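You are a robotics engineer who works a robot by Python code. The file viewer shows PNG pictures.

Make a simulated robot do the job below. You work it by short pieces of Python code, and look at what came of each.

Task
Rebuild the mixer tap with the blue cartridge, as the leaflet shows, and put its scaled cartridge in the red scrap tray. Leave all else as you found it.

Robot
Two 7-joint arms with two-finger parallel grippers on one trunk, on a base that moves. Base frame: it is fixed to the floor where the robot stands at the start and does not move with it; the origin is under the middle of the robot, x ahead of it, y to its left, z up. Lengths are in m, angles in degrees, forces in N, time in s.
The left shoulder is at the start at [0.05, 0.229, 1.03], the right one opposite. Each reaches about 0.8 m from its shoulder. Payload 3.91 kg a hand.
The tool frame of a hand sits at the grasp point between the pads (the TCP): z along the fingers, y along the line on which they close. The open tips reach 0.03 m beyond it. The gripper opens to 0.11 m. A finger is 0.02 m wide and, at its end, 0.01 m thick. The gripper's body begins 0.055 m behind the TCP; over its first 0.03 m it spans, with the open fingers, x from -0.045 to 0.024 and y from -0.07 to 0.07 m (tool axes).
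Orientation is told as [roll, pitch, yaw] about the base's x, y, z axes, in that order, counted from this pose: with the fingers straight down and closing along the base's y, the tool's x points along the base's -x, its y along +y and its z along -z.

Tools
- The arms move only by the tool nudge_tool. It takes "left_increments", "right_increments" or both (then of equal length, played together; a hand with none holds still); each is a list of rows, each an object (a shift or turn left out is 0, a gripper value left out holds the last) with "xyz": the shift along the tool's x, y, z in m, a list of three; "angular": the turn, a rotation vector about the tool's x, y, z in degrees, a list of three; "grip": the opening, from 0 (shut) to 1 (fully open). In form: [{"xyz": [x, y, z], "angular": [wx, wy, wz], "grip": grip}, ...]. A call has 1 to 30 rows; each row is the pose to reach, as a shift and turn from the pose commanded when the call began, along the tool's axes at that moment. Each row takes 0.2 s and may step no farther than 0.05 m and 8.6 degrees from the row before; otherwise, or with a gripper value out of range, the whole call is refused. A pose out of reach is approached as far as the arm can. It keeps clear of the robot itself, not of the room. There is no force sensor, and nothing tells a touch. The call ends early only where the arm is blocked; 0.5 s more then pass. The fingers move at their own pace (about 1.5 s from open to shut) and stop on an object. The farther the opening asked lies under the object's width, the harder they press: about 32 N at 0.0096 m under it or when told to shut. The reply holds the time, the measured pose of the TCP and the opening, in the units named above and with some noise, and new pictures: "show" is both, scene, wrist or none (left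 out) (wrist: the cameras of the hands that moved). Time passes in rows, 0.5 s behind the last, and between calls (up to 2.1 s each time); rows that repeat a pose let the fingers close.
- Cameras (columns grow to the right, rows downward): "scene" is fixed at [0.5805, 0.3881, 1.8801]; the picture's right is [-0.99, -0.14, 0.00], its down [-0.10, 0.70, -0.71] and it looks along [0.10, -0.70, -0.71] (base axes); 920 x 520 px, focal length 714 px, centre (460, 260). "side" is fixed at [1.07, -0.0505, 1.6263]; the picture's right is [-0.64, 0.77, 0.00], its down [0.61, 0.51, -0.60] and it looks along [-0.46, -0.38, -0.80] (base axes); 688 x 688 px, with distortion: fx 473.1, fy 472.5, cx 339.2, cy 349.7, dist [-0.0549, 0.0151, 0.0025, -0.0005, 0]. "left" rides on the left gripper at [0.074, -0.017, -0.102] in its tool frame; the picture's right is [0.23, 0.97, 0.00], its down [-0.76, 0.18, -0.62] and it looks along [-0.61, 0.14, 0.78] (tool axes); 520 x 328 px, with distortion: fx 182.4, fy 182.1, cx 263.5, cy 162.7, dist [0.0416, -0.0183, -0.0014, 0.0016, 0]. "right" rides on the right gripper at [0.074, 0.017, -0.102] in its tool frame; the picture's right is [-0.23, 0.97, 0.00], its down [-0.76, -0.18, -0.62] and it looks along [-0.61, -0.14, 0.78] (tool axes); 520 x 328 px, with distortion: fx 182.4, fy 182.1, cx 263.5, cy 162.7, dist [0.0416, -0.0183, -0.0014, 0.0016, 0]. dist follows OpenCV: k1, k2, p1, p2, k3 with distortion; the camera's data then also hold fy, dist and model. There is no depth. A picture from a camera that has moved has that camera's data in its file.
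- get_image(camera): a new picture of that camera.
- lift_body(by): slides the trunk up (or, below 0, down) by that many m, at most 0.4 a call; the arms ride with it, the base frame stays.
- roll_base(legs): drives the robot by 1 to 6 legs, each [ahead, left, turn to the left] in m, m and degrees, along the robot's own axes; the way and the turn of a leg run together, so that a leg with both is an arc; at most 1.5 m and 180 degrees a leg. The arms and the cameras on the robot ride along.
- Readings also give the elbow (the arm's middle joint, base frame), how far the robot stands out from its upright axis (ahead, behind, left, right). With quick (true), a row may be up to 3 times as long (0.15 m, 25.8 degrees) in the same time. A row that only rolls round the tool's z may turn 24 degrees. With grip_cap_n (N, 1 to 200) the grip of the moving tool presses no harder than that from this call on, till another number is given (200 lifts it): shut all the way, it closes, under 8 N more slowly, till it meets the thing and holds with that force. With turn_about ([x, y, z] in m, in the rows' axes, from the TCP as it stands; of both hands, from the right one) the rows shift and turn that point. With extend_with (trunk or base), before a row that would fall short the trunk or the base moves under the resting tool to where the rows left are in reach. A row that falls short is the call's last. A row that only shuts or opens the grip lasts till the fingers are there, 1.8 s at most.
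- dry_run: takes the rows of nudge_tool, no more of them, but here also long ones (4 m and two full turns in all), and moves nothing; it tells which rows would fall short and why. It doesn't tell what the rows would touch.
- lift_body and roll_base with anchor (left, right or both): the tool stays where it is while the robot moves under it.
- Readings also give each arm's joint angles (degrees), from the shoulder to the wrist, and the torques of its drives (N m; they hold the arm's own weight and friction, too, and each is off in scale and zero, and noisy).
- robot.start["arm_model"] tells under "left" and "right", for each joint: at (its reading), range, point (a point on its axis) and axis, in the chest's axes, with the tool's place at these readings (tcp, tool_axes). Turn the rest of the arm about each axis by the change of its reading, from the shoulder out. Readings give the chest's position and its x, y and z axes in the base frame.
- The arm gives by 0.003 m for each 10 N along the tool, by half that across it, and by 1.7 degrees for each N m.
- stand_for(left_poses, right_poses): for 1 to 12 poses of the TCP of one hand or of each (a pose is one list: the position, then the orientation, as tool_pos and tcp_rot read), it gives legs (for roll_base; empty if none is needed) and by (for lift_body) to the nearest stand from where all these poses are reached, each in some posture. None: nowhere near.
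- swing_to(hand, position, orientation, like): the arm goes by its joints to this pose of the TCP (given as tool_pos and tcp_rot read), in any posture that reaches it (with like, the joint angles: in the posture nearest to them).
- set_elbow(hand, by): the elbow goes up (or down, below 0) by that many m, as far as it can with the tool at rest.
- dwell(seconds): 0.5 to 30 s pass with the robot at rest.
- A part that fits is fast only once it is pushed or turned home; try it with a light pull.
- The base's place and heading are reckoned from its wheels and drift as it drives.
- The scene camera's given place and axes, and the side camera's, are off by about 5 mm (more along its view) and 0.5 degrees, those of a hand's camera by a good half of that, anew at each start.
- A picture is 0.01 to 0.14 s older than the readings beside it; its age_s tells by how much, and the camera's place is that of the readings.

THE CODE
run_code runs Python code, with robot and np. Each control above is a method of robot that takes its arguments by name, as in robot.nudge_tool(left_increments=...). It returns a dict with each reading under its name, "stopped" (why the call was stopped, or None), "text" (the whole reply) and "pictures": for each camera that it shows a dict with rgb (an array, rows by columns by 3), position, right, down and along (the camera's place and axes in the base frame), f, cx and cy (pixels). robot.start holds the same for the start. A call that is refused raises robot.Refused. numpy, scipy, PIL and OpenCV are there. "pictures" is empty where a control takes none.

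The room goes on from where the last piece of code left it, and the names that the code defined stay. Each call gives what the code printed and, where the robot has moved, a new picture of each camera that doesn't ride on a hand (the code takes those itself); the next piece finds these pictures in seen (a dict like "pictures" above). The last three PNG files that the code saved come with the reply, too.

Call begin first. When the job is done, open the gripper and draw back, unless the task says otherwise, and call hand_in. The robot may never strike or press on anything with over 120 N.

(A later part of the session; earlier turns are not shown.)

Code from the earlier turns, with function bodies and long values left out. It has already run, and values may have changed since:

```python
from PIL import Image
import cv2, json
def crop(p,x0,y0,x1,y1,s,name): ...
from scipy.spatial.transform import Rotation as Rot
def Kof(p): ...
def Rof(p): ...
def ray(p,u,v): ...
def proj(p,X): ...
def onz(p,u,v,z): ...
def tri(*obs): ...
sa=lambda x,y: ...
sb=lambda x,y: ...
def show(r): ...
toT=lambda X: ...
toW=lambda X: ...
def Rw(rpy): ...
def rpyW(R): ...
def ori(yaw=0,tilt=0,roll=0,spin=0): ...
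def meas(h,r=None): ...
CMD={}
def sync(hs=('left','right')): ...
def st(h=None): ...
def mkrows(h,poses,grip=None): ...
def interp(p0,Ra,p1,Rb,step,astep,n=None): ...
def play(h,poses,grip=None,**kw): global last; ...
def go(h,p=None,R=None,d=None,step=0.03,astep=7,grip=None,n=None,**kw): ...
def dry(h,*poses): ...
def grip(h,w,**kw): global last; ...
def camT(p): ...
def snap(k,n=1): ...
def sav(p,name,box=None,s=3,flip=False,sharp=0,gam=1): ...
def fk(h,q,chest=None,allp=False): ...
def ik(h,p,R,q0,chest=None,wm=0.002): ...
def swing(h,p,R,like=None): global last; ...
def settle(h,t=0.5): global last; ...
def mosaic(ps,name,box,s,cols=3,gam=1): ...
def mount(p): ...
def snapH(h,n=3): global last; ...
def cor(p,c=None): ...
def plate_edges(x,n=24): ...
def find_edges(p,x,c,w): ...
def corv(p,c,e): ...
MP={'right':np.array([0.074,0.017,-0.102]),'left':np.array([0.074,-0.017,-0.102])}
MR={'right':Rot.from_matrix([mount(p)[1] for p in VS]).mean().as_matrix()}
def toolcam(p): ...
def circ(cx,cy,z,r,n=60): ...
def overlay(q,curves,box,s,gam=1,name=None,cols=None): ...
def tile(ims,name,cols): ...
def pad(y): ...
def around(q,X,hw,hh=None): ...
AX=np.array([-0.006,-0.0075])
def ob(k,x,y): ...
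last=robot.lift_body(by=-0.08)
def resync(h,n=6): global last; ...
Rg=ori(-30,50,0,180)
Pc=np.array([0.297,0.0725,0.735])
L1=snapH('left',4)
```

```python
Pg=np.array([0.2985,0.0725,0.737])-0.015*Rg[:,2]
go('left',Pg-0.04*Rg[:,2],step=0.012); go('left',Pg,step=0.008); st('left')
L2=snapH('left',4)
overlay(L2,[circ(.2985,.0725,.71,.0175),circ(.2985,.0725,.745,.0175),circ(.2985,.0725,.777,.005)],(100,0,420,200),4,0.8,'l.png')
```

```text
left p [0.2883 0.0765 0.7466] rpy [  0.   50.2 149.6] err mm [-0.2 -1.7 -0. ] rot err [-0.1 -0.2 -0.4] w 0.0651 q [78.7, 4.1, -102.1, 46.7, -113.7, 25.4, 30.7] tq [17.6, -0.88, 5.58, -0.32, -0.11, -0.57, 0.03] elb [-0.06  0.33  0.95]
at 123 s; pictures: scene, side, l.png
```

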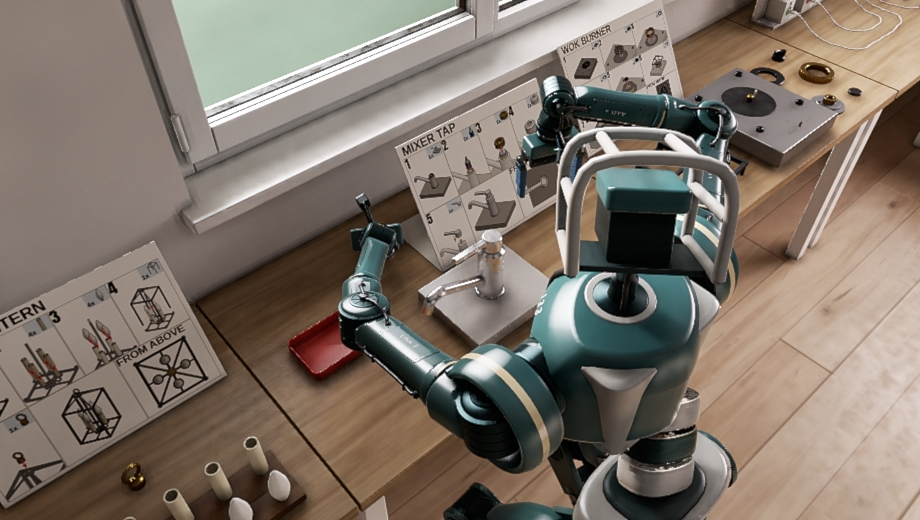

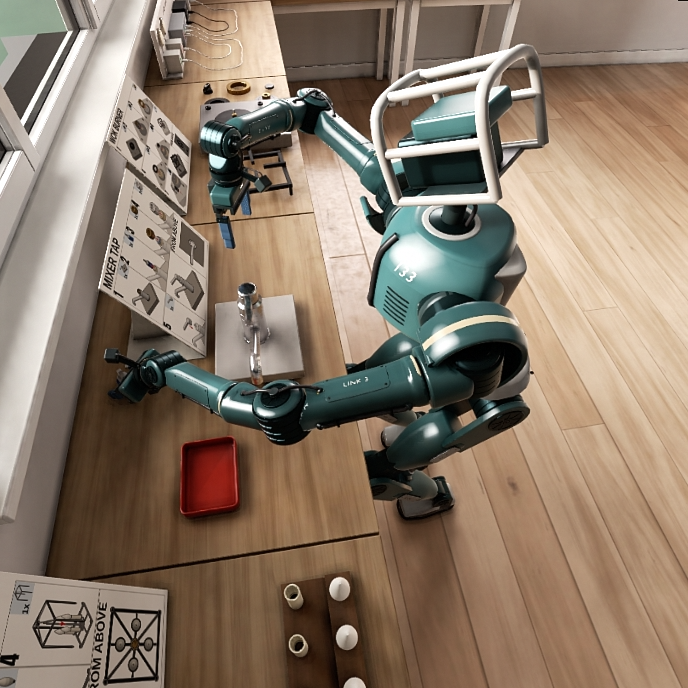

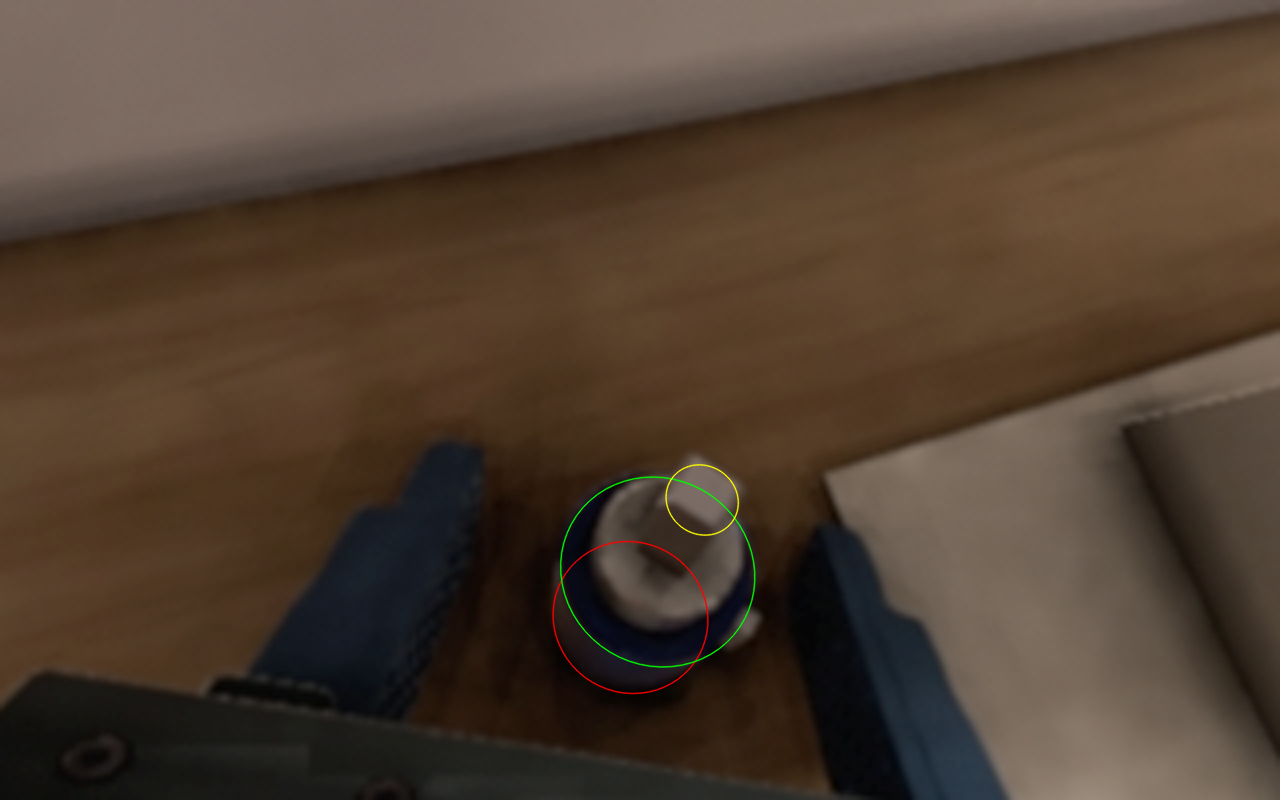

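```python
grip('left',0.045); print(grip('left',0,grip_cap_n=18)); settle('left'); st('left'); L3=snapH('left',3)
go('left',d=[0,0,0.02],step=0.007); st('left'); L4=snapH('left',3)
mosaic([L3,L4],'l.png',(190,80,350,200),5,2,0.6)
```

```text
0.0362
left p [0.2881 0.0761 0.7469] rpy [  0.   50.2 149.7] err mm [-0.4 -2.1  0.3] rot err [-0.1 -0.2 -0.3] w 0.0362 q [78.7, 4.1, -102.1, 46.8, -113.8, 25.5, 30.8] tq [17.23, -0.49, 4.75, 0.29, -0.16, -0.4, 0.08] elb [-0.06  0.33  0.95]
left p [0.2899 0.0774 0.7669] rpy [  0.   50.2 149.7] err mm [ 1.4 -0.8  0.3] rot err [-0.1 -0.2 -0.3] w 0.0362 q [81.6, 5.1, -103.7, 49.4, -112.3, 26.5, 32.3] tq [18.06, -0.17, 5.61, -0.46, -0.23, -0.58, -0.03] elb [-0.06  0.34  0.97]
at 126 s; pictures: scene, side, l.png
```

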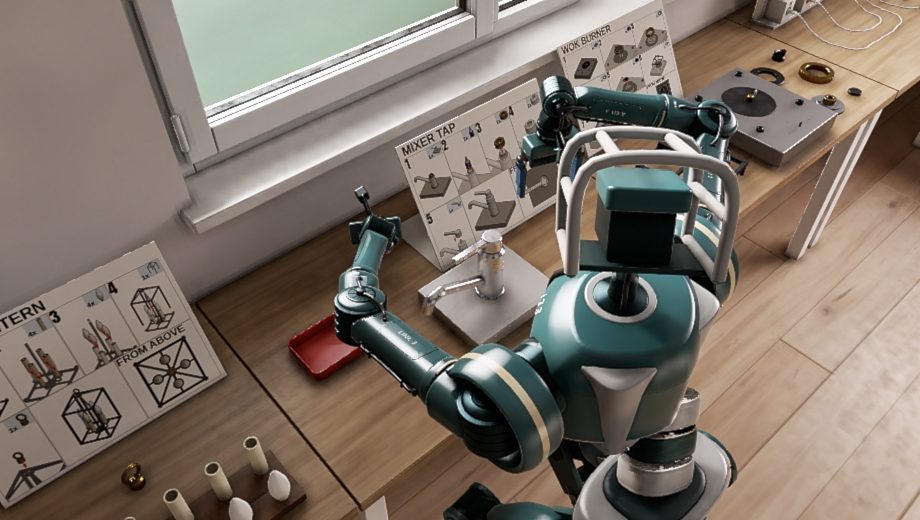

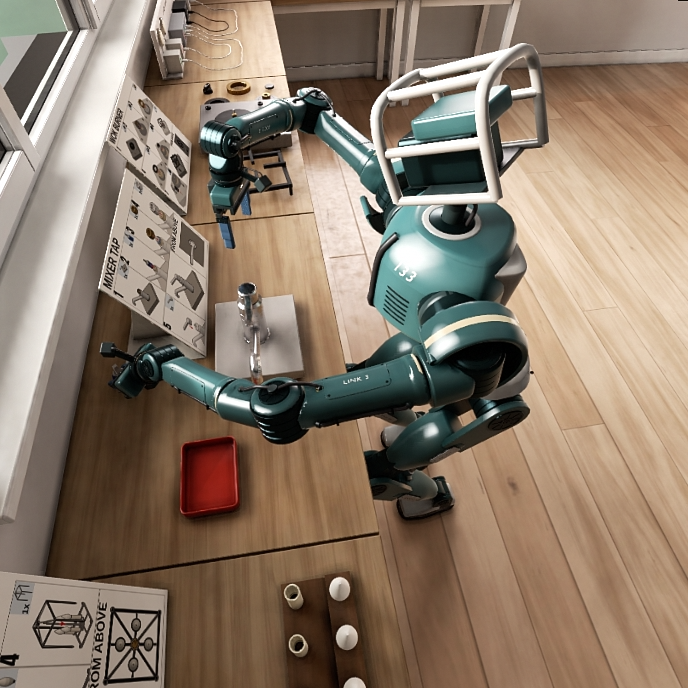

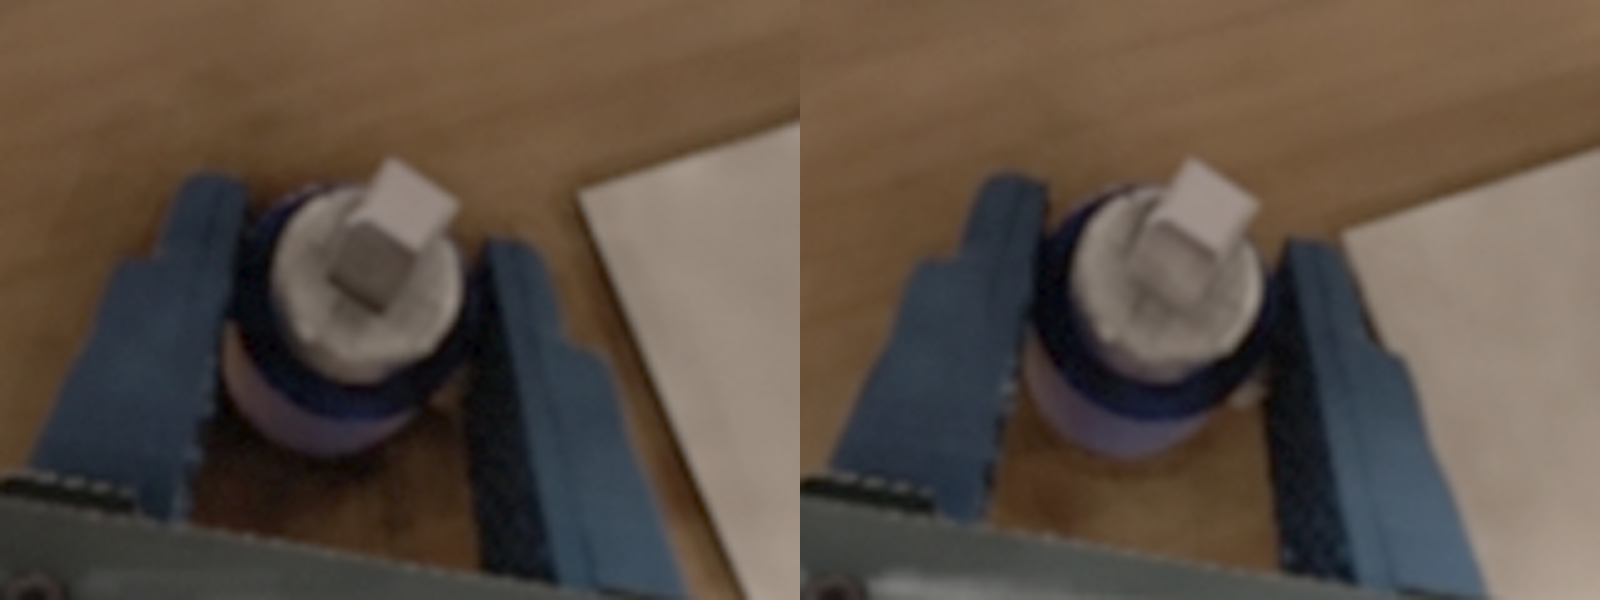

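```python
go('left',d=-0.11*Rg[:,2]+[0,0.02,0.0],step=0.015); go('left',[0.14,0.25,0.90],step=0.02); st('left')
ch=toT(last['chest position']); print(ch)
for S_ in [(-0.11,0.22),(-0.06,0.27),(-0.13,0.15)]:
  for cz in [1.03,1.12]:
    c_=[ch[0],ch[1],cz]
    print(S_,cz,'R',ik('right',np.array([*S_,0.78]),ori(-90),[80,20,-90,90,-90,80,0],chest=c_))
    for yaw in [-40,-70]:
        R=ori(yaw,50,0,180); print('     L',yaw,ik('left',np.array([*S_,0.737])-0.015*R[:,2],R,last['left_joint angles'],chest=c_))
```

```text
left p [0.1401 0.2492 0.8987] rpy [ -0.4  49.8 149.5] err mm [ 0.1 -0.8 -1.3] rot err [ 0.3  0.  -0.2] w 0.0362 q [99.8, 52.3, -102.5, 111.3, -118.7, 41.8, 44.0] tq [12.87, -1.24, 7.45, -0.63, -0.37, -0.41, 0.12] elb [-0.16  0.57  1.05]
[-0.4104  0.1013  1.0254]
(-0.11, 0.22) 1.03 R (array([  90.,   -7., -101.,   97.,  -91.,   79.,   15.]), 0.0, array([-0.05, -0.07,  1.03]))
     L -40 (array([ -31.,    4.,   -3.,  144., -148.,   71.,  -34.]), 0.0155, array([-0.5 ,  0.35,  0.75]))
     L -70 (array([   3.,   67.,  -37.,  138., -114.,   39.,  -21.]), 0.0, array([-0.34,  0.61,  0.9 ]))
(-0.11, 0.22) 1.12 R (array([  74.,   -7., -103.,   92., -107.,   79.,   12.]), 0.0, array([-0.07, -0.07,  1.03]))
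     L -40 (array([ -36.,   12.,   -8.,  132., -150.,   51.,  -34.]), 0.0, array([-0.52,  0.39,  0.86]))
     L -70 (array([  -2.,   59.,  -43.,  124., -115.,   32.,  -35.]), 0.0, array([-0.35,  0.59,  0.95]))
(-0.06, 0.27) 1.03 R (array([ 87., -15., -99.,  77., -91.,  82.,   3.]), 0.0, array([-0.07, -0.03,  1.01]))
     L -40 (array([ -21.,   35.,   -4.,  140., -139.,   60.,  -10.]), 0.0, array([-0.43,  0.51,  0.79]))
     L -70 (array([ 24.,  76., -54., 127., -88.,  31., -40.]), 0.0, array([-0.31,  0.63,  0.95]))
(-0.06, 0.27) 1.12 R (array([  72.,  -16.,  -99.,   71., -105.,   80.,   -1.]), 0.0, array([-0.08, -0.02,  1.03]))
     L -40 (array([ -26.,   24.,   -5.,  126., -138.,   50.,  -30.]), 0.0, array([-0.47,  0.46,  0.86]))
     L -70 (array([ 20.,  67., -60., 115., -87.,  25., -53.]), 0.0, array([-0.31,  0.61,  1.  ]))
(-0.13, 0.15) 1.03 R (array([  93.,    4., -104.,  114.,  -93.,   76.,   20.]), 0.0, array([-0.05, -0.13,  1.04]))
     L -40 (array([ -43.,  -23.,  -13.,  144., -164.,   70.,  -55.]), 0.014, array([-0.54,  0.2 ,  0.81]))
     L -70 (array([  -1.,   45.,  -37.,  141., -134.,   57.,  -13.]), 0.0, array([-0.35,  0.54,  0.8 ]))
(-0.13, 0.15) 1.12 R (array([  77.,    5., -107.,  108., -109.,   77.,   18.]), 0.0, array([-0.06, -0.13,  1.04]))
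     L -40 (array([ -40.,   -2.,  -17.,  132., -164.,   51.,  -38.]), 0.0, array([-0.54,  0.31,  0.87]))
     L -70 (array([ -11.,   38.,  -35.,  127., -134.,   48.,  -31.]), 0.0, array([-0.39,  0.51,  0.87]))
at 131 s; pictures: scene, side
```

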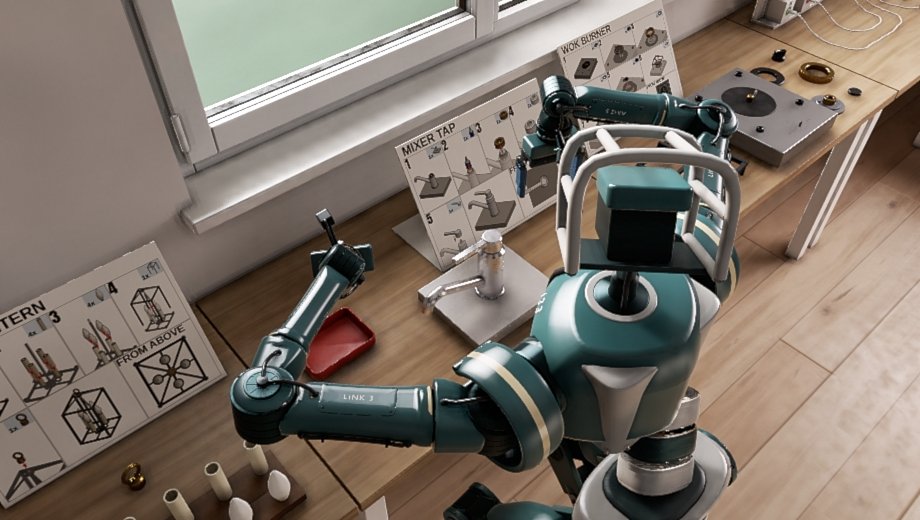

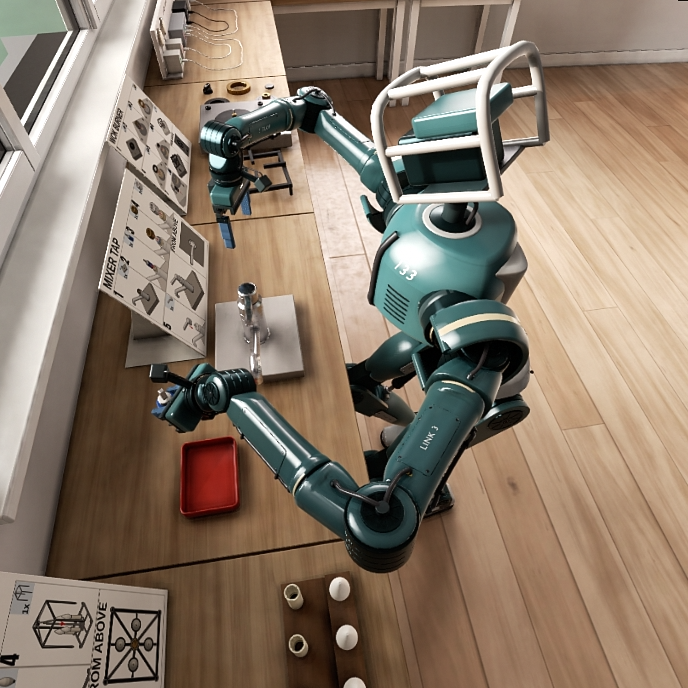

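```python
def lift(by):
    global last
    last=robot.lift_body(by=by)
    for h in CMD: CMD[h]=(CMD[h][0]+[0,0,by],CMD[h][1])
    st()
lift(0.09)
Rs=ori(-75,50,0,180); SP=np.array([-0.10,0.21]); Ps=np.array([*SP,0.737])-0.015*Rs[:,2]
dry('left',([0.0,0.30,0.93],Rs),([-0.10,0.25,0.86],Rs),(Ps+[0,0,0.03],Rs),(Ps,Rs))
go('left',[0.0,0.30,0.93],Rs,step=0.02,astep=5); st('left'); go('left',[-0.10,0.25,0.86],step=0.015); go('left',Ps+[0,0,0.02],step=0.015); st('left')
L5=snapH('left',3); sav(L5,'l.png',(100,0,420,200),4,gam=0.8)
```

```text
left p [0.1417 0.2479 0.989 ] rpy [ -0.3  49.8 149.5] err mm [ 1.7 -2.1 -1. ] rot err [ 0.3  0.1 -0.3] w 0.0362 q [100.1, 52.2, -102.7, 111.3, -118.4, 41.7, 44.0] tq [13.1, -0.08, 7.6, -0.38, -0.35, -0.33, -0.02] elb [-0.16  0.57  1.15]
right p [ 0.0011 -0.17    1.0493] rpy [  0.1   0.1 -19.9] err mm [ 1.2  0.9 -1.7] rot err [0. 0. 0.] w 0.1098 q [112.2, 60.0, -93.6, 109.4, -74.1, 100.9, -109.4] tq [7.74, -3.35, 7.23, -2.31, 0.13, 0.1, 0.02] elb [-0.2  -0.39  1.18]
every row is in reach
left p [0.0013 0.3    0.9302] rpy [ -0.5  50.2 104.4] err mm [ 1.3 -0.   0.2] rot err [-0.1 -0.4 -0.2] w 0.0362 q [88.8, 75.7, -100.7, 118.3, -57.7, 40.9, -53.0] tq [9.25, -0.5, 6.35, 0.83, 0.38, -0.25, 0.09] elb [-0.27  0.63  1.11]
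left p [-0.1022  0.2221  0.7652] rpy [ -0.5  50.1 104.5] err mm [ 0.8  1.  -1.4] rot err [-0.  -0.3 -0.1] w 0.0362 q [62.7, 64.7, -111.3, 124.3, -120.1, 11.7, -11.4] tq [8.15, 3.26, 4.51, 3.67, 0.15, -0.53, 0.1] elb [-0.23  0.6   1.04]
at 139 s; pictures: scene, side, l.png
```

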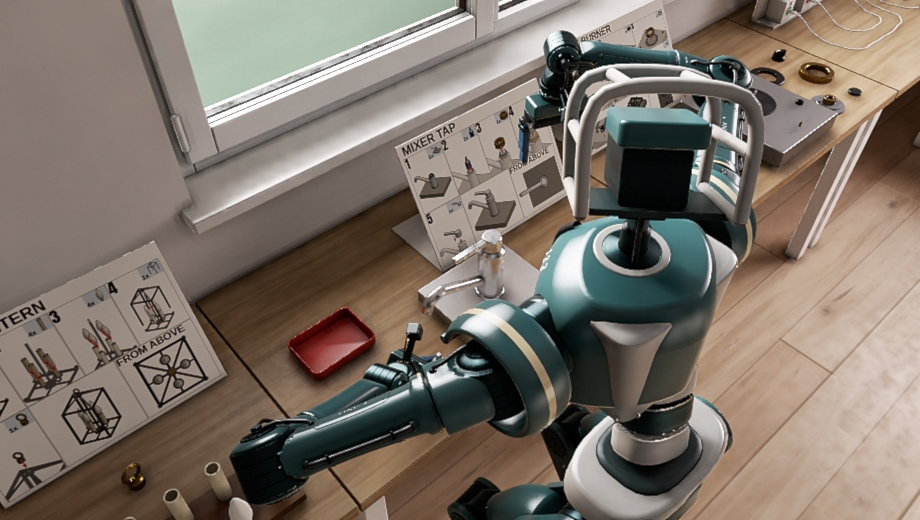

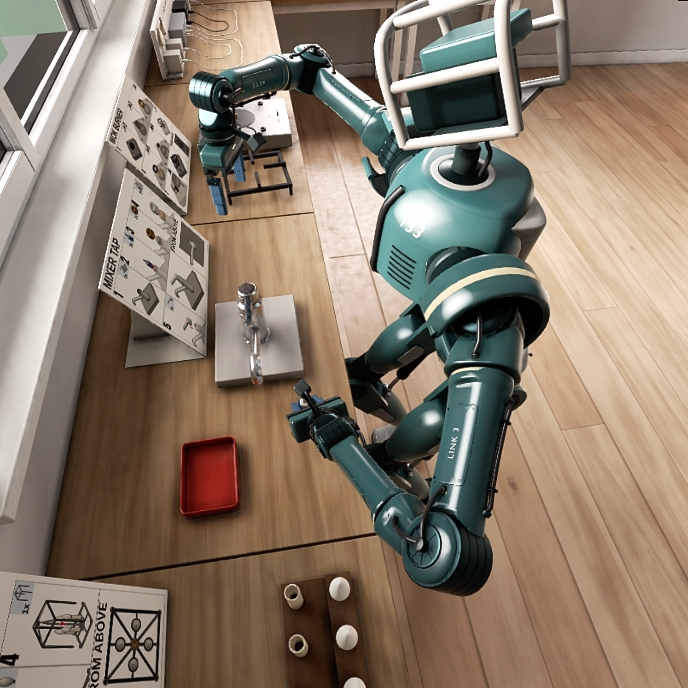

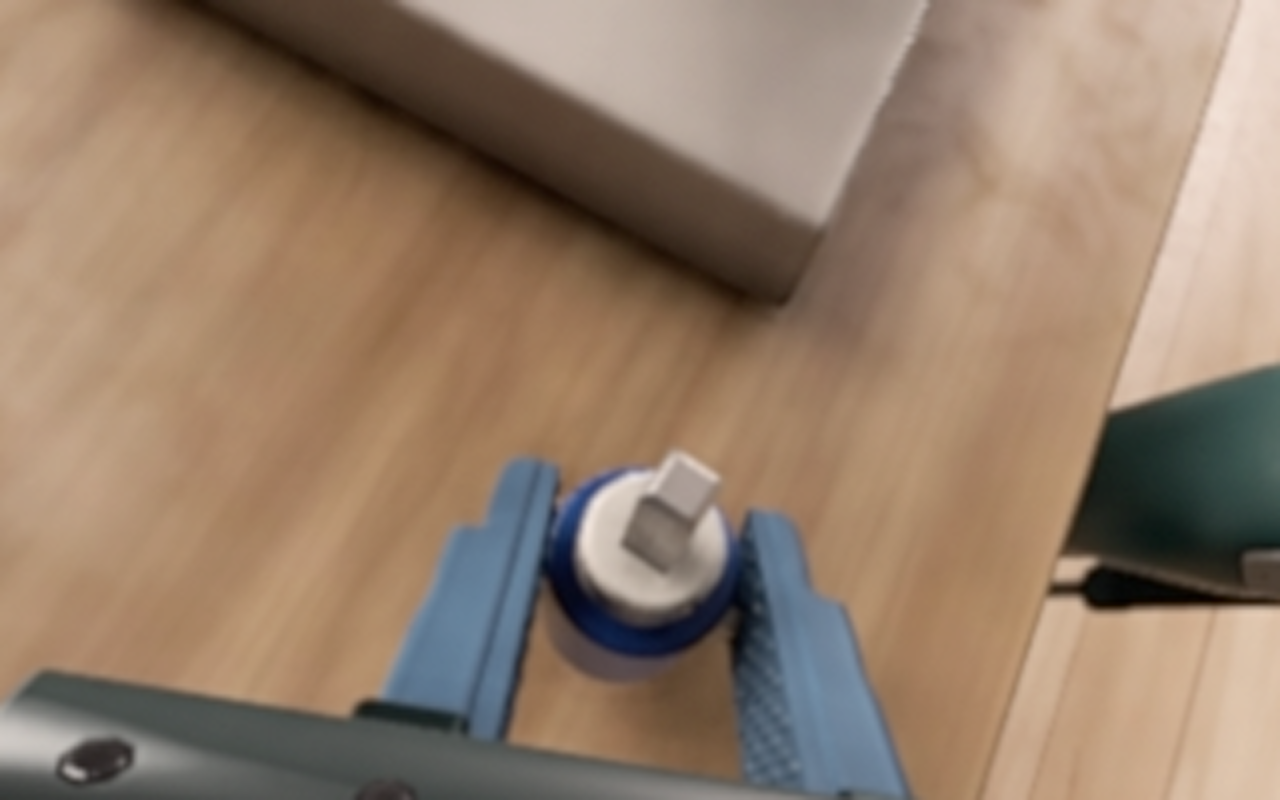

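```python
go('left',Ps+[0,0,0.004],step=0.006); st('left'); go('left',Ps+[0,0,0.0],step=0.002); st('left')
grip('left',0.044); grip('left',0.07); L6=snapH('left',2)
go('left',d=-0.07*Rs[:,2],step=0.012); st('left'); L7=snapH('left',3)
mosaic([L6,L7],'l.png',(170,40,370,200),4,2,0.8)
```

```text
left p [-0.1011  0.2211  0.749 ] rpy [ -0.4  50.1 104.5] err mm [ 1.8 -0.  -1.6] rot err [-0.  -0.3 -0.2] w 0.0362 q [60.3, 63.2, -111.0, 121.7, -121.1, 10.2, -11.8] tq [7.27, 3.1, 5.13, 4.23, -0.06, -0.61, 0.07] elb [-0.23  0.6   1.03]
left p [-0.1004  0.2208  0.7477] rpy [ -0.5  50.3 104.5] err mm [ 2.6 -0.3  1.1] rot err [-0.2 -0.4 -0.1] w 0.0362 q [60.0, 62.9, -111.1, 121.2, -121.1, 9.7, -12.0] tq [7.04, 2.31, 3.27, 3.51, 0.04, -0.29, -0.03] elb [-0.23  0.6   1.03]
left p [-0.115   0.2727  0.7904] rpy [  0.1  49.8 104.8] err mm [ 1.8 -0.2 -1.2] rot err [ 0.2  0.1 -0.3] w 0.0703 q [80.8, 75.1, -128.4, 128.1, -77.7, 10.5, -54.1] tq [6.15, 1.9, 4.57, 3.37, 0.24, -0.21, 0.07] elb [-0.27  0.63  1.09]
at 143 s; pictures: scene, side, l.png
```

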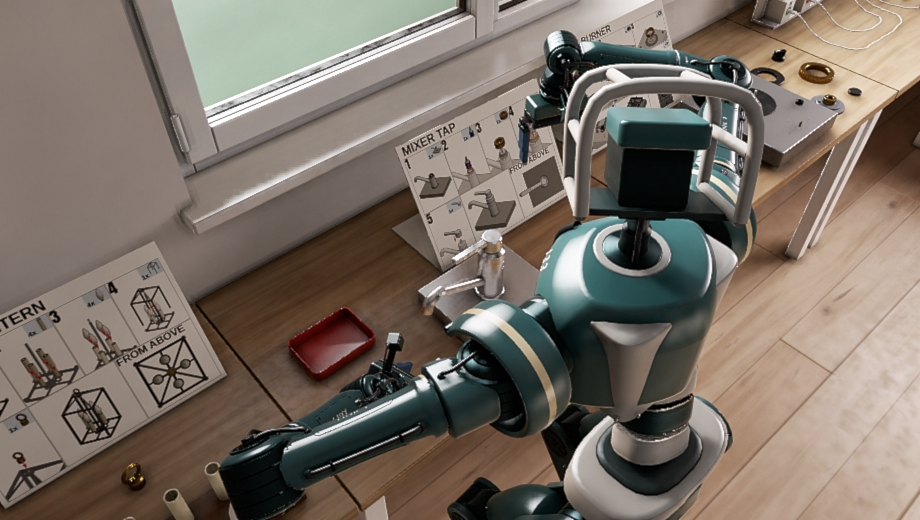

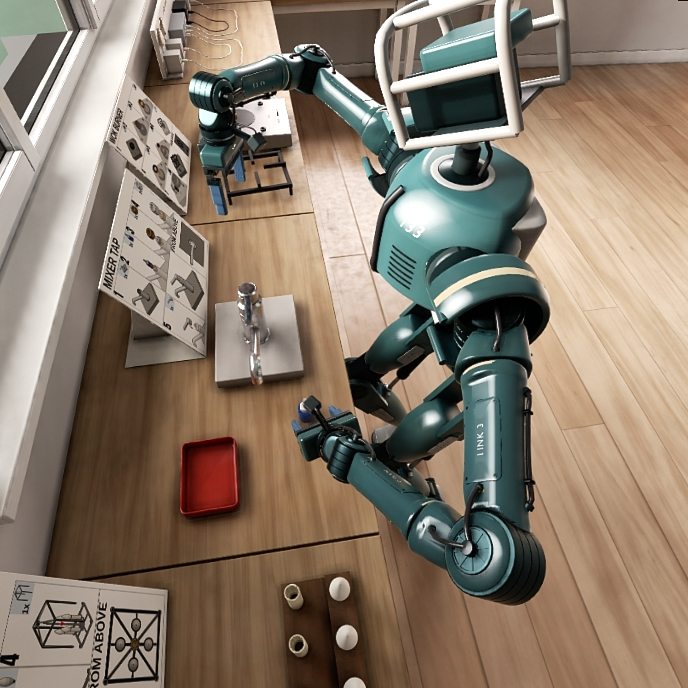

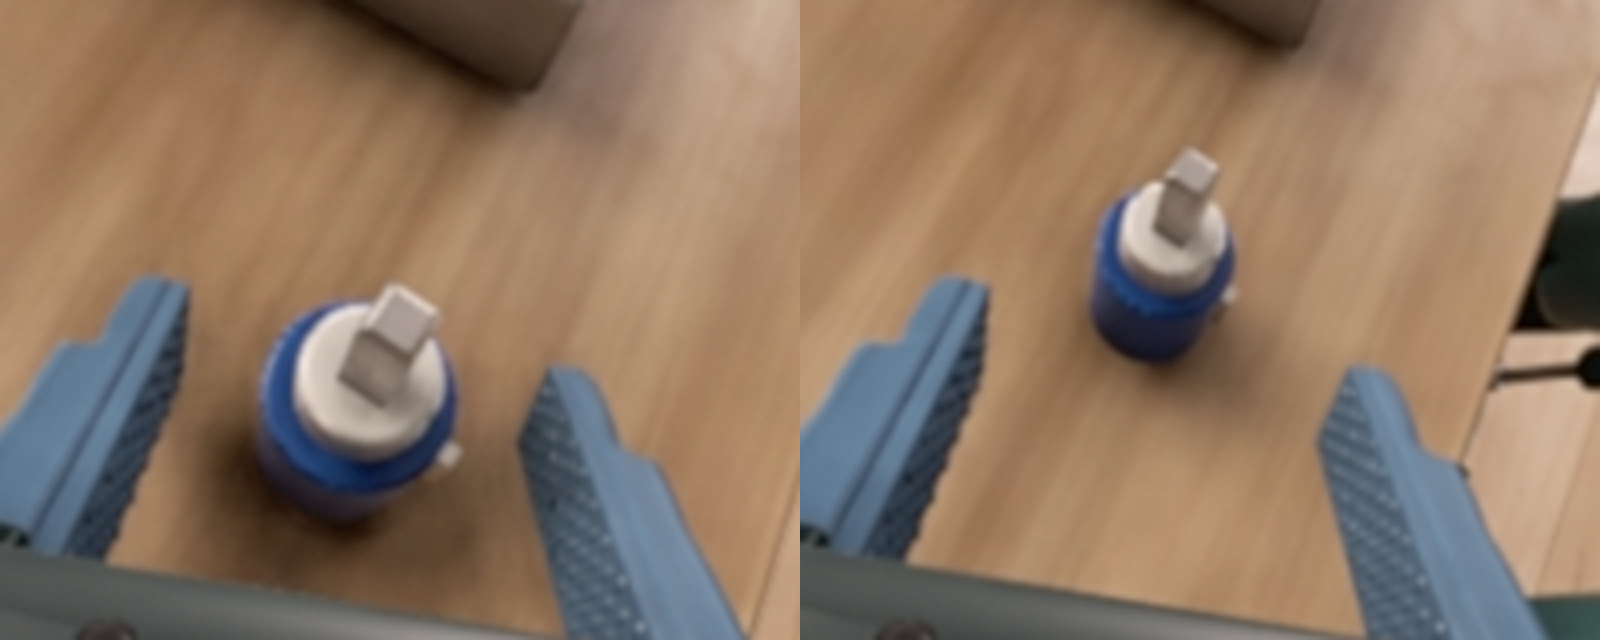

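```python
go('left',[-0.10,0.38,0.90],ori(-75,30,0,180),step=0.02); st('left')
Rv=ori(45,60,0,0)
dry('right',([-0.04,-0.12,0.97],Rv),([-0.055,-0.06,0.90],Rv))
go('right',[-0.04,-0.12,0.97],Rv,step=0.02,astep=6); st('right'); go('right',[-0.055,-0.06,0.90],step=0.015); settle('right'); st('right')
V0=snapH('right',5); q=cor(V0)
def rings(q,lst,box,s,name=None,gam=1,c=None):
    c=AX if c is None else c
    return overlay(q,[circ(c[0],c[1],z,r) for z,r in lst],box,s,gam,name)
rings(q,[(0.90,0.0185),(0.87,0.021),(0.85,0.028),(0.8,0.028)],around(q,[*AX,0.85],90,80),7,'r.png')
```

```text
left p [-0.0987  0.3798  0.8987] rpy [ -0.1  29.8 105. ] err mm [ 1.3 -0.2 -1.3] rot err [ 0.2 -0.   0. ] w 0.0703 q [94.9, 94.5, -105.8, 132.8, -77.8, 59.0, -43.1] tq [4.79, -1.38, 6.03, 1.41, 0.27, -0.16, 0.13] elb [-0.37  0.64  1.11]
every row is in reach
right p [-0.0395 -0.1195  0.9673] rpy [ -0.6 -60.   45.5] err mm [ 0.5  0.5 -2.7] rot err [-0.2 -0.2 -0. ] w 0.1098 q [69.7, 95.8, -84.3, 141.8, -106.3, 19.6, -173.4] tq [2.98, 3.89, 5.34, 1.26, -0.13, -1.06, 0.05] elb [-0.37 -0.44  1.12]
right p [-0.0537 -0.0594  0.8986] rpy [ -0.5 -60.   45.4] err mm [ 1.3  0.6 -1.4] rot err [-0.2 -0.2 -0. ] w 0.1098 q [43.1, 80.8, -75.9, 142.7, -165.0, 24.8, -128.3] tq [4.01, 5.72, 4.97, 3.82, -0.33, -0.65, 0.05] elb [-0.31 -0.43  1.07]
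at 153 s; pictures: scene, side, r.png
```

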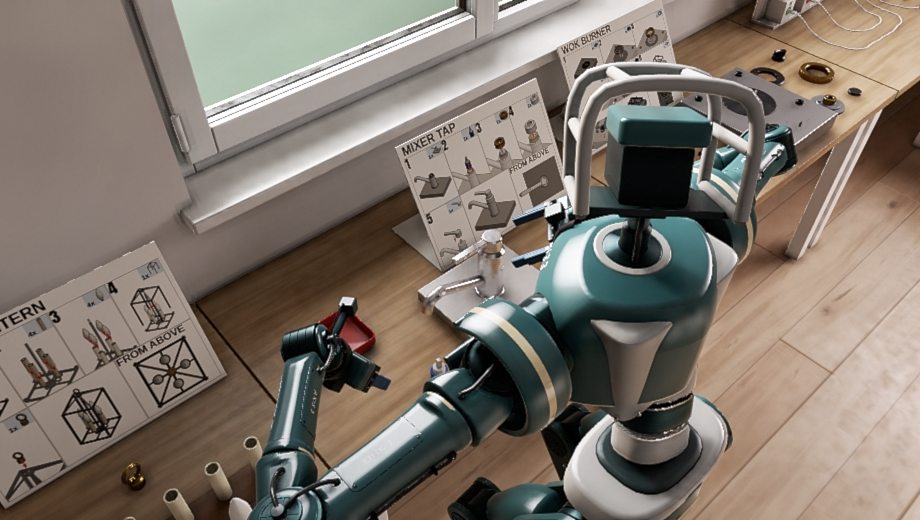

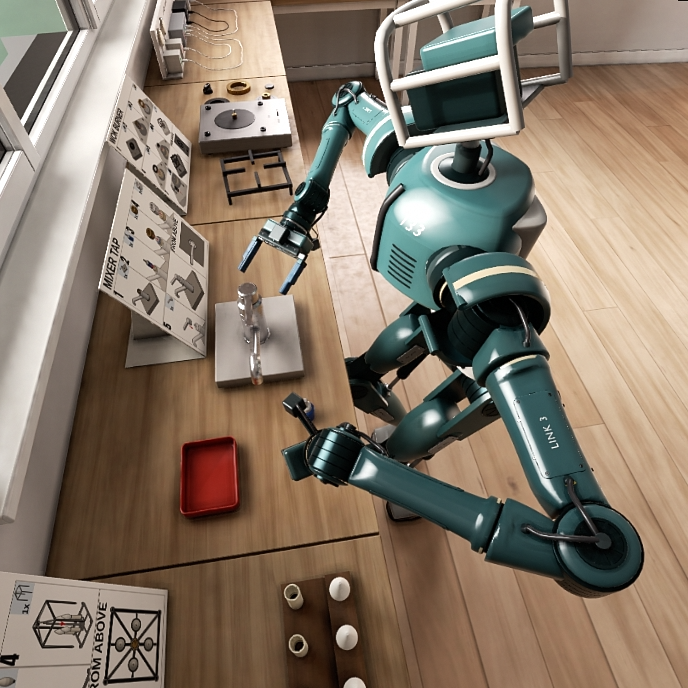

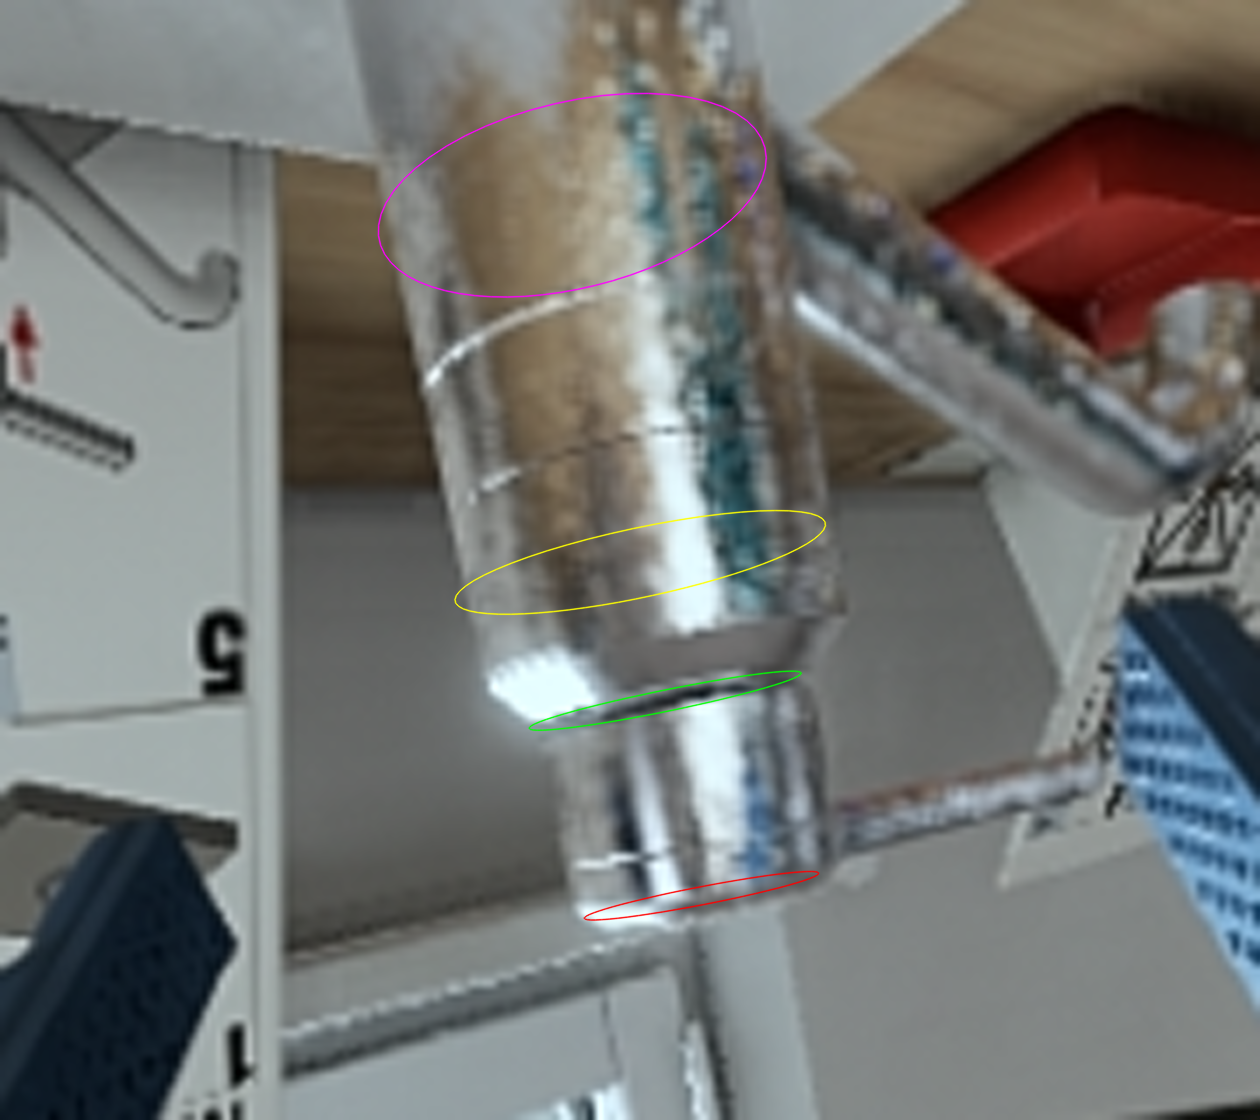

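```python
def elev(q,c=None,zr=(0.80,0.92),hw=0.05,s=8000,off=0.0,gam=1,name=None,grid=True):
    "picture resampled on the upright plane through the axis that faces the camera (off: toward the camera)"
    c=AX if c is None else np.array(c); n=q['position'][:2]-c; n/=np.linalg.norm(n); t=np.array([-n[1],n[0]])
    u=np.arange(-hw,hw,1/s); z=np.arange(zr[1],zr[0],-1/s); U,Z=np.meshgrid(u,z)
    Dp=np.sqrt(np.clip(off**2-U**2,0,None))
    X=np.stack([c[0]+U*t[0]+Dp*n[0],c[1]+U*t[1]+Dp*n[1],Z],-1)
    Xs=X[::4,::4]; uv=proj(q,Xs.reshape(-1,3)).reshape(*Xs.shape[:2],2).astype(np.float32)
    gy,gx=np.mgrid[0:len(z),0:len(u)].astype(np.float32)/4
    uv=cv2.remap(uv,gx,gy,cv2.INTER_LINEAR,borderMode=cv2.BORDER_REPLICATE)
    a=q['rgb'] if gam==1 else (255*(q['rgb']/255.)**gam).astype(np.uint8)
    im=np.ascontiguousarray(cv2.remap(a,uv[...,0].copy(),uv[...,1].copy(),cv2.INTER_CUBIC))
    if grid:
        for zz in np.arange(np.ceil(zr[0]*200)/200,zr[1],0.005):
            y=int(round((zr[1]-zz)*s)); big=round(zz*1000)%10==0
            cv2.line(im,(0,y),(40 if big else 20,y),(255,255,0),1); cv2.line(im,(len(u)//2-6,y),(len(u)//2+6,y),(255,0,0),1)
            if big: cv2.putText(im,'%.2f'%zz,(42,y+5),0,0.5,(255,255,0),1)
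        for uu in np.arange(-0.1,0.1,0.01):
            x=int(round((uu+hw)*s)); cv2.line(im,(x,0),(x,15),(255,255,0),1)
    if name: Image.fromarray(im).save(name)
    return im
tile([elev(q,off=0.0275),elev(q,off=0.021)],'r.png',2)
go('right',[-0.04,-0.12,0.97],step=0.02); go('right',[0.02,-0.10,0.99],ori(0),step=0.02,astep=6); st('right')
go('right',[*AX,0.99],step=0.02); go('right',R=ori(-90.3),astep=15); grip('right',0.07); go('right',[*AX,0.95],step=0.015); settle('right'); st('right')
```

```text
right p [ 0.0204 -0.099   0.9889] rpy [-0.3 -0.3  0.1] err mm [ 0.4  1.  -1.1] rot err [-0.3 -0.3  0.1] w 0.1098 q [84.2, 47.5, -70.9, 109.2, -89.2, 105.4, -118.9] tq [8.43, 0.46, 7.43, 0.03, -0.1, -0.12, -0.02] elb [-0.14 -0.34  1.1 ]
right p [-0.0038 -0.008   0.9479] rpy [ -0.1  -0.4 -90.4] err mm [ 2.2 -0.5 -2.1] rot err [-0.4  0.1 -0.1] w 0.07 q [89.9, 35.7, -85.9, 111.5, -88.7, 94.2, -13.7] tq [9.01, 0.4, 7.49, -0.22, -0.02, -0.02, 0.01] elb [-0.1  -0.29  1.12]
at 163 s; pictures: scene, side, r.png
```

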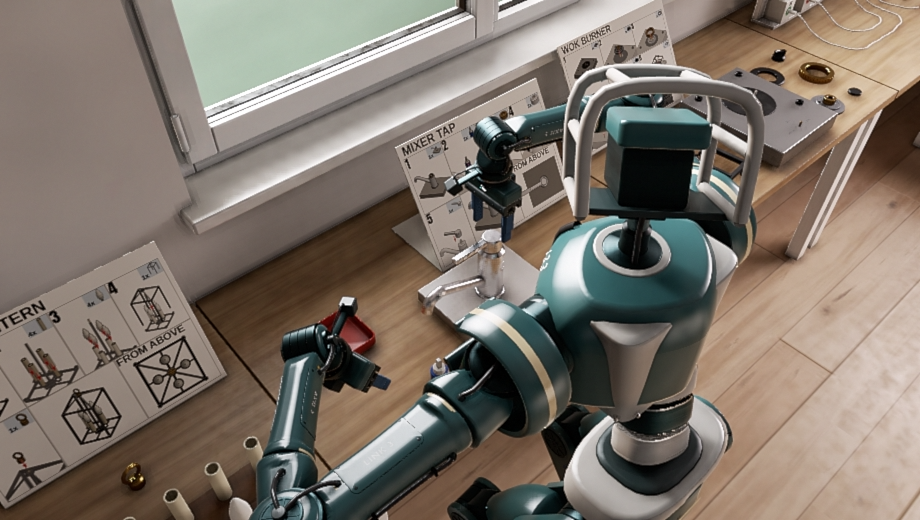

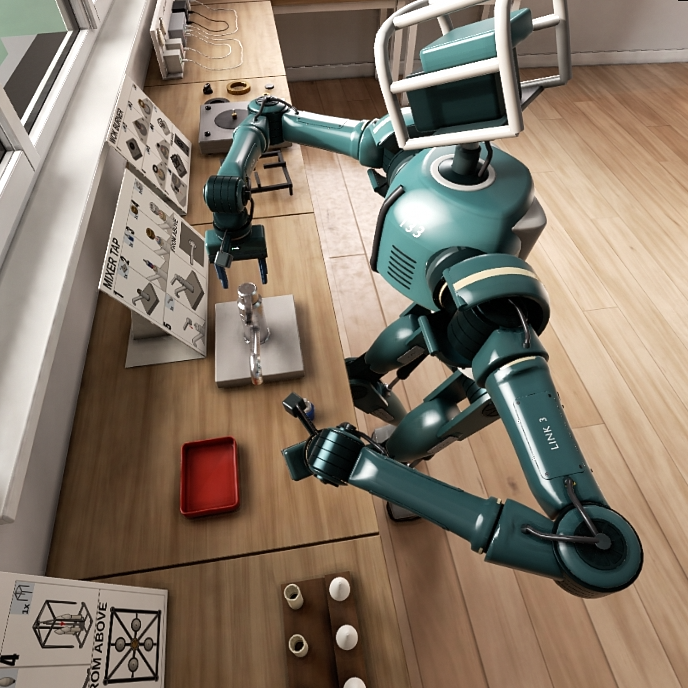

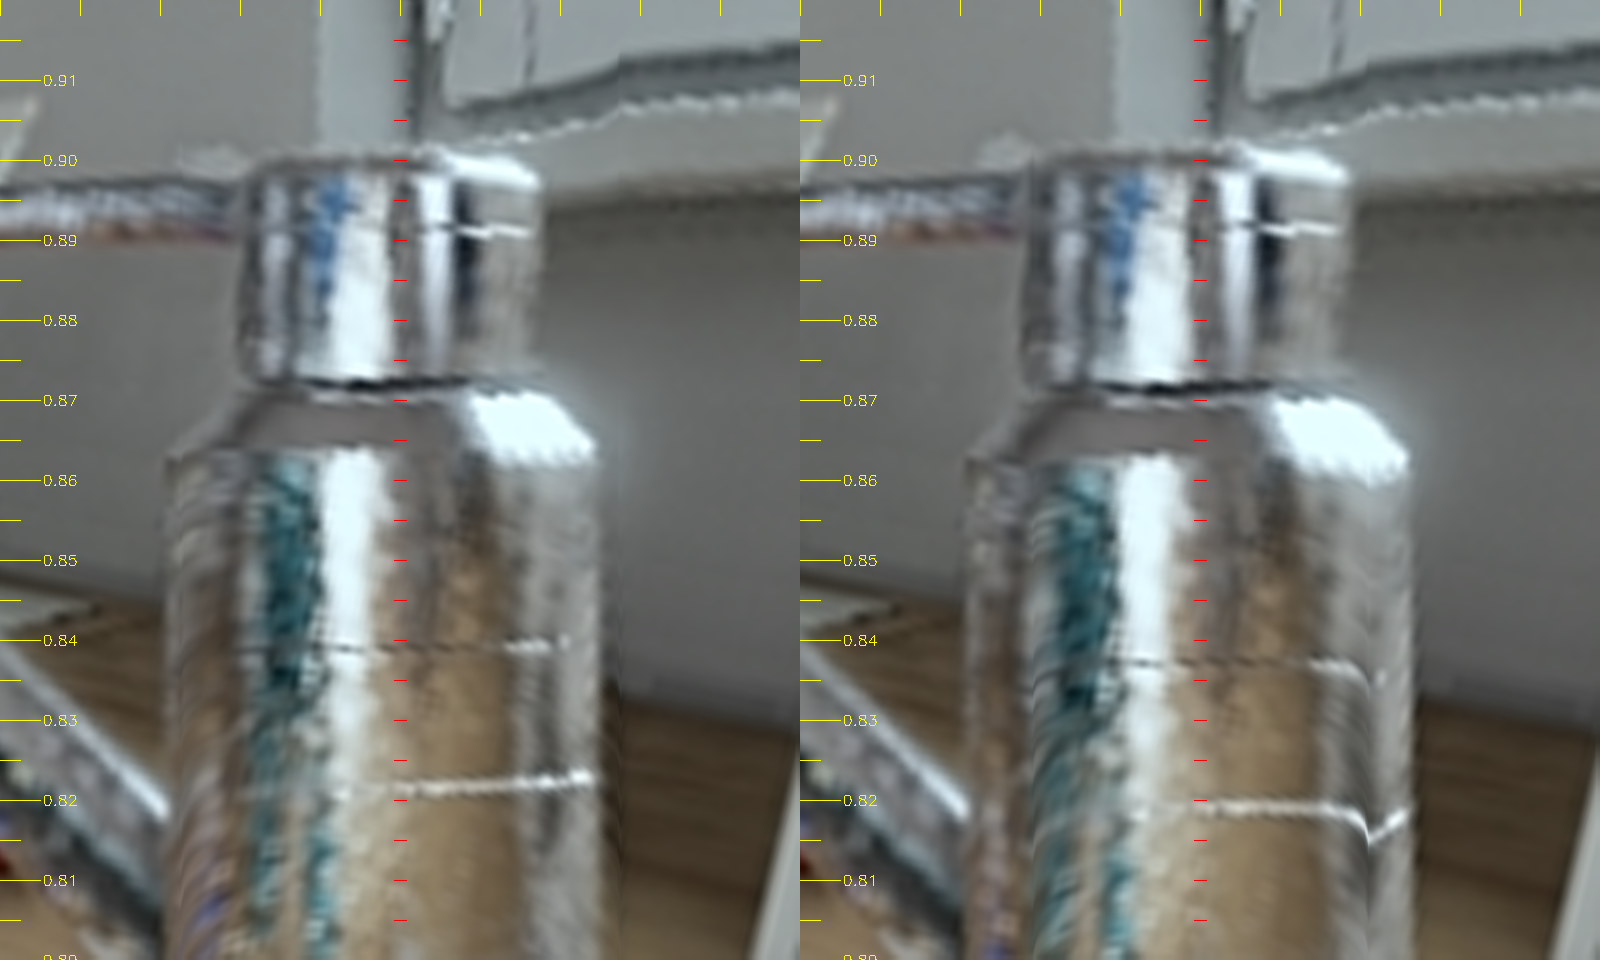

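```python
import time
def pose(h,n=4,verbose=False):
    global last
    ps=[];Rs=[];tq=[];ws=[]
    for i in range(n):
        last=robot.dwell(seconds=0.5); a,b=meas(h); ps.append(a); Rs.append(b); tq.append(last[h+'_joint torques']); ws.append(last[h+'_width'])
    if verbose: print('sd mm',np.std(ps,0)*1000,'sd deg',np.std([rpyW(x) for x in Rs],0),'tq sd',np.std(tq,0))
    pose.tq=np.mean(tq,0); pose.w=np.mean(ws)
    return np.mean(ps,0),Rot.from_matrix(Rs).mean().as_matrix()
t0=time.time(); p,R=pose('right',12,True); print(p, rpyW(R), time.time()-t0)
def trueup(h,n=6):
    tgt=CMD[h]; CMD[h]=pose(h,n); go(h,tgt[0],tgt[1],n=2)
def err(h,n=4,lab=''):
    p,R=pose(h,n); e=(p-CMD[h][0])*1000; er=np.degrees(Rot.from_matrix(R@CMD[h][1].T).as_rotvec())
    print(lab,'cmd',CMD[h][0],'p',p,'err',e.round(1),'rot',er.round(2),'w %.4f'%pose.w,'tq',pose.tq.round(2)); return p,R
trueup('right'); err('right',8)
```

```text
sd mm [0.0209 0.0181 0.0493] sd deg [0. 0. 0.] tq sd [0.0727 0.1033 0.0918 0.0599 0.0119 0.0137 0.0096]
[-0.0037 -0.0079  0.948 ] [ -0.1  -0.4 -90.4] 4.427436590194702
 cmd [-0.006  -0.0075  0.95  ] p [-0.0061 -0.0059  0.949 ] err [-0.1  1.6 -1. ] rot [-0.  -0.4 -0.1] w 0.0700 tq [ 8.86  0.07  7.25 -0.27 -0.02 -0.04  0.04]
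at 177 s; pictures: scene, side
```

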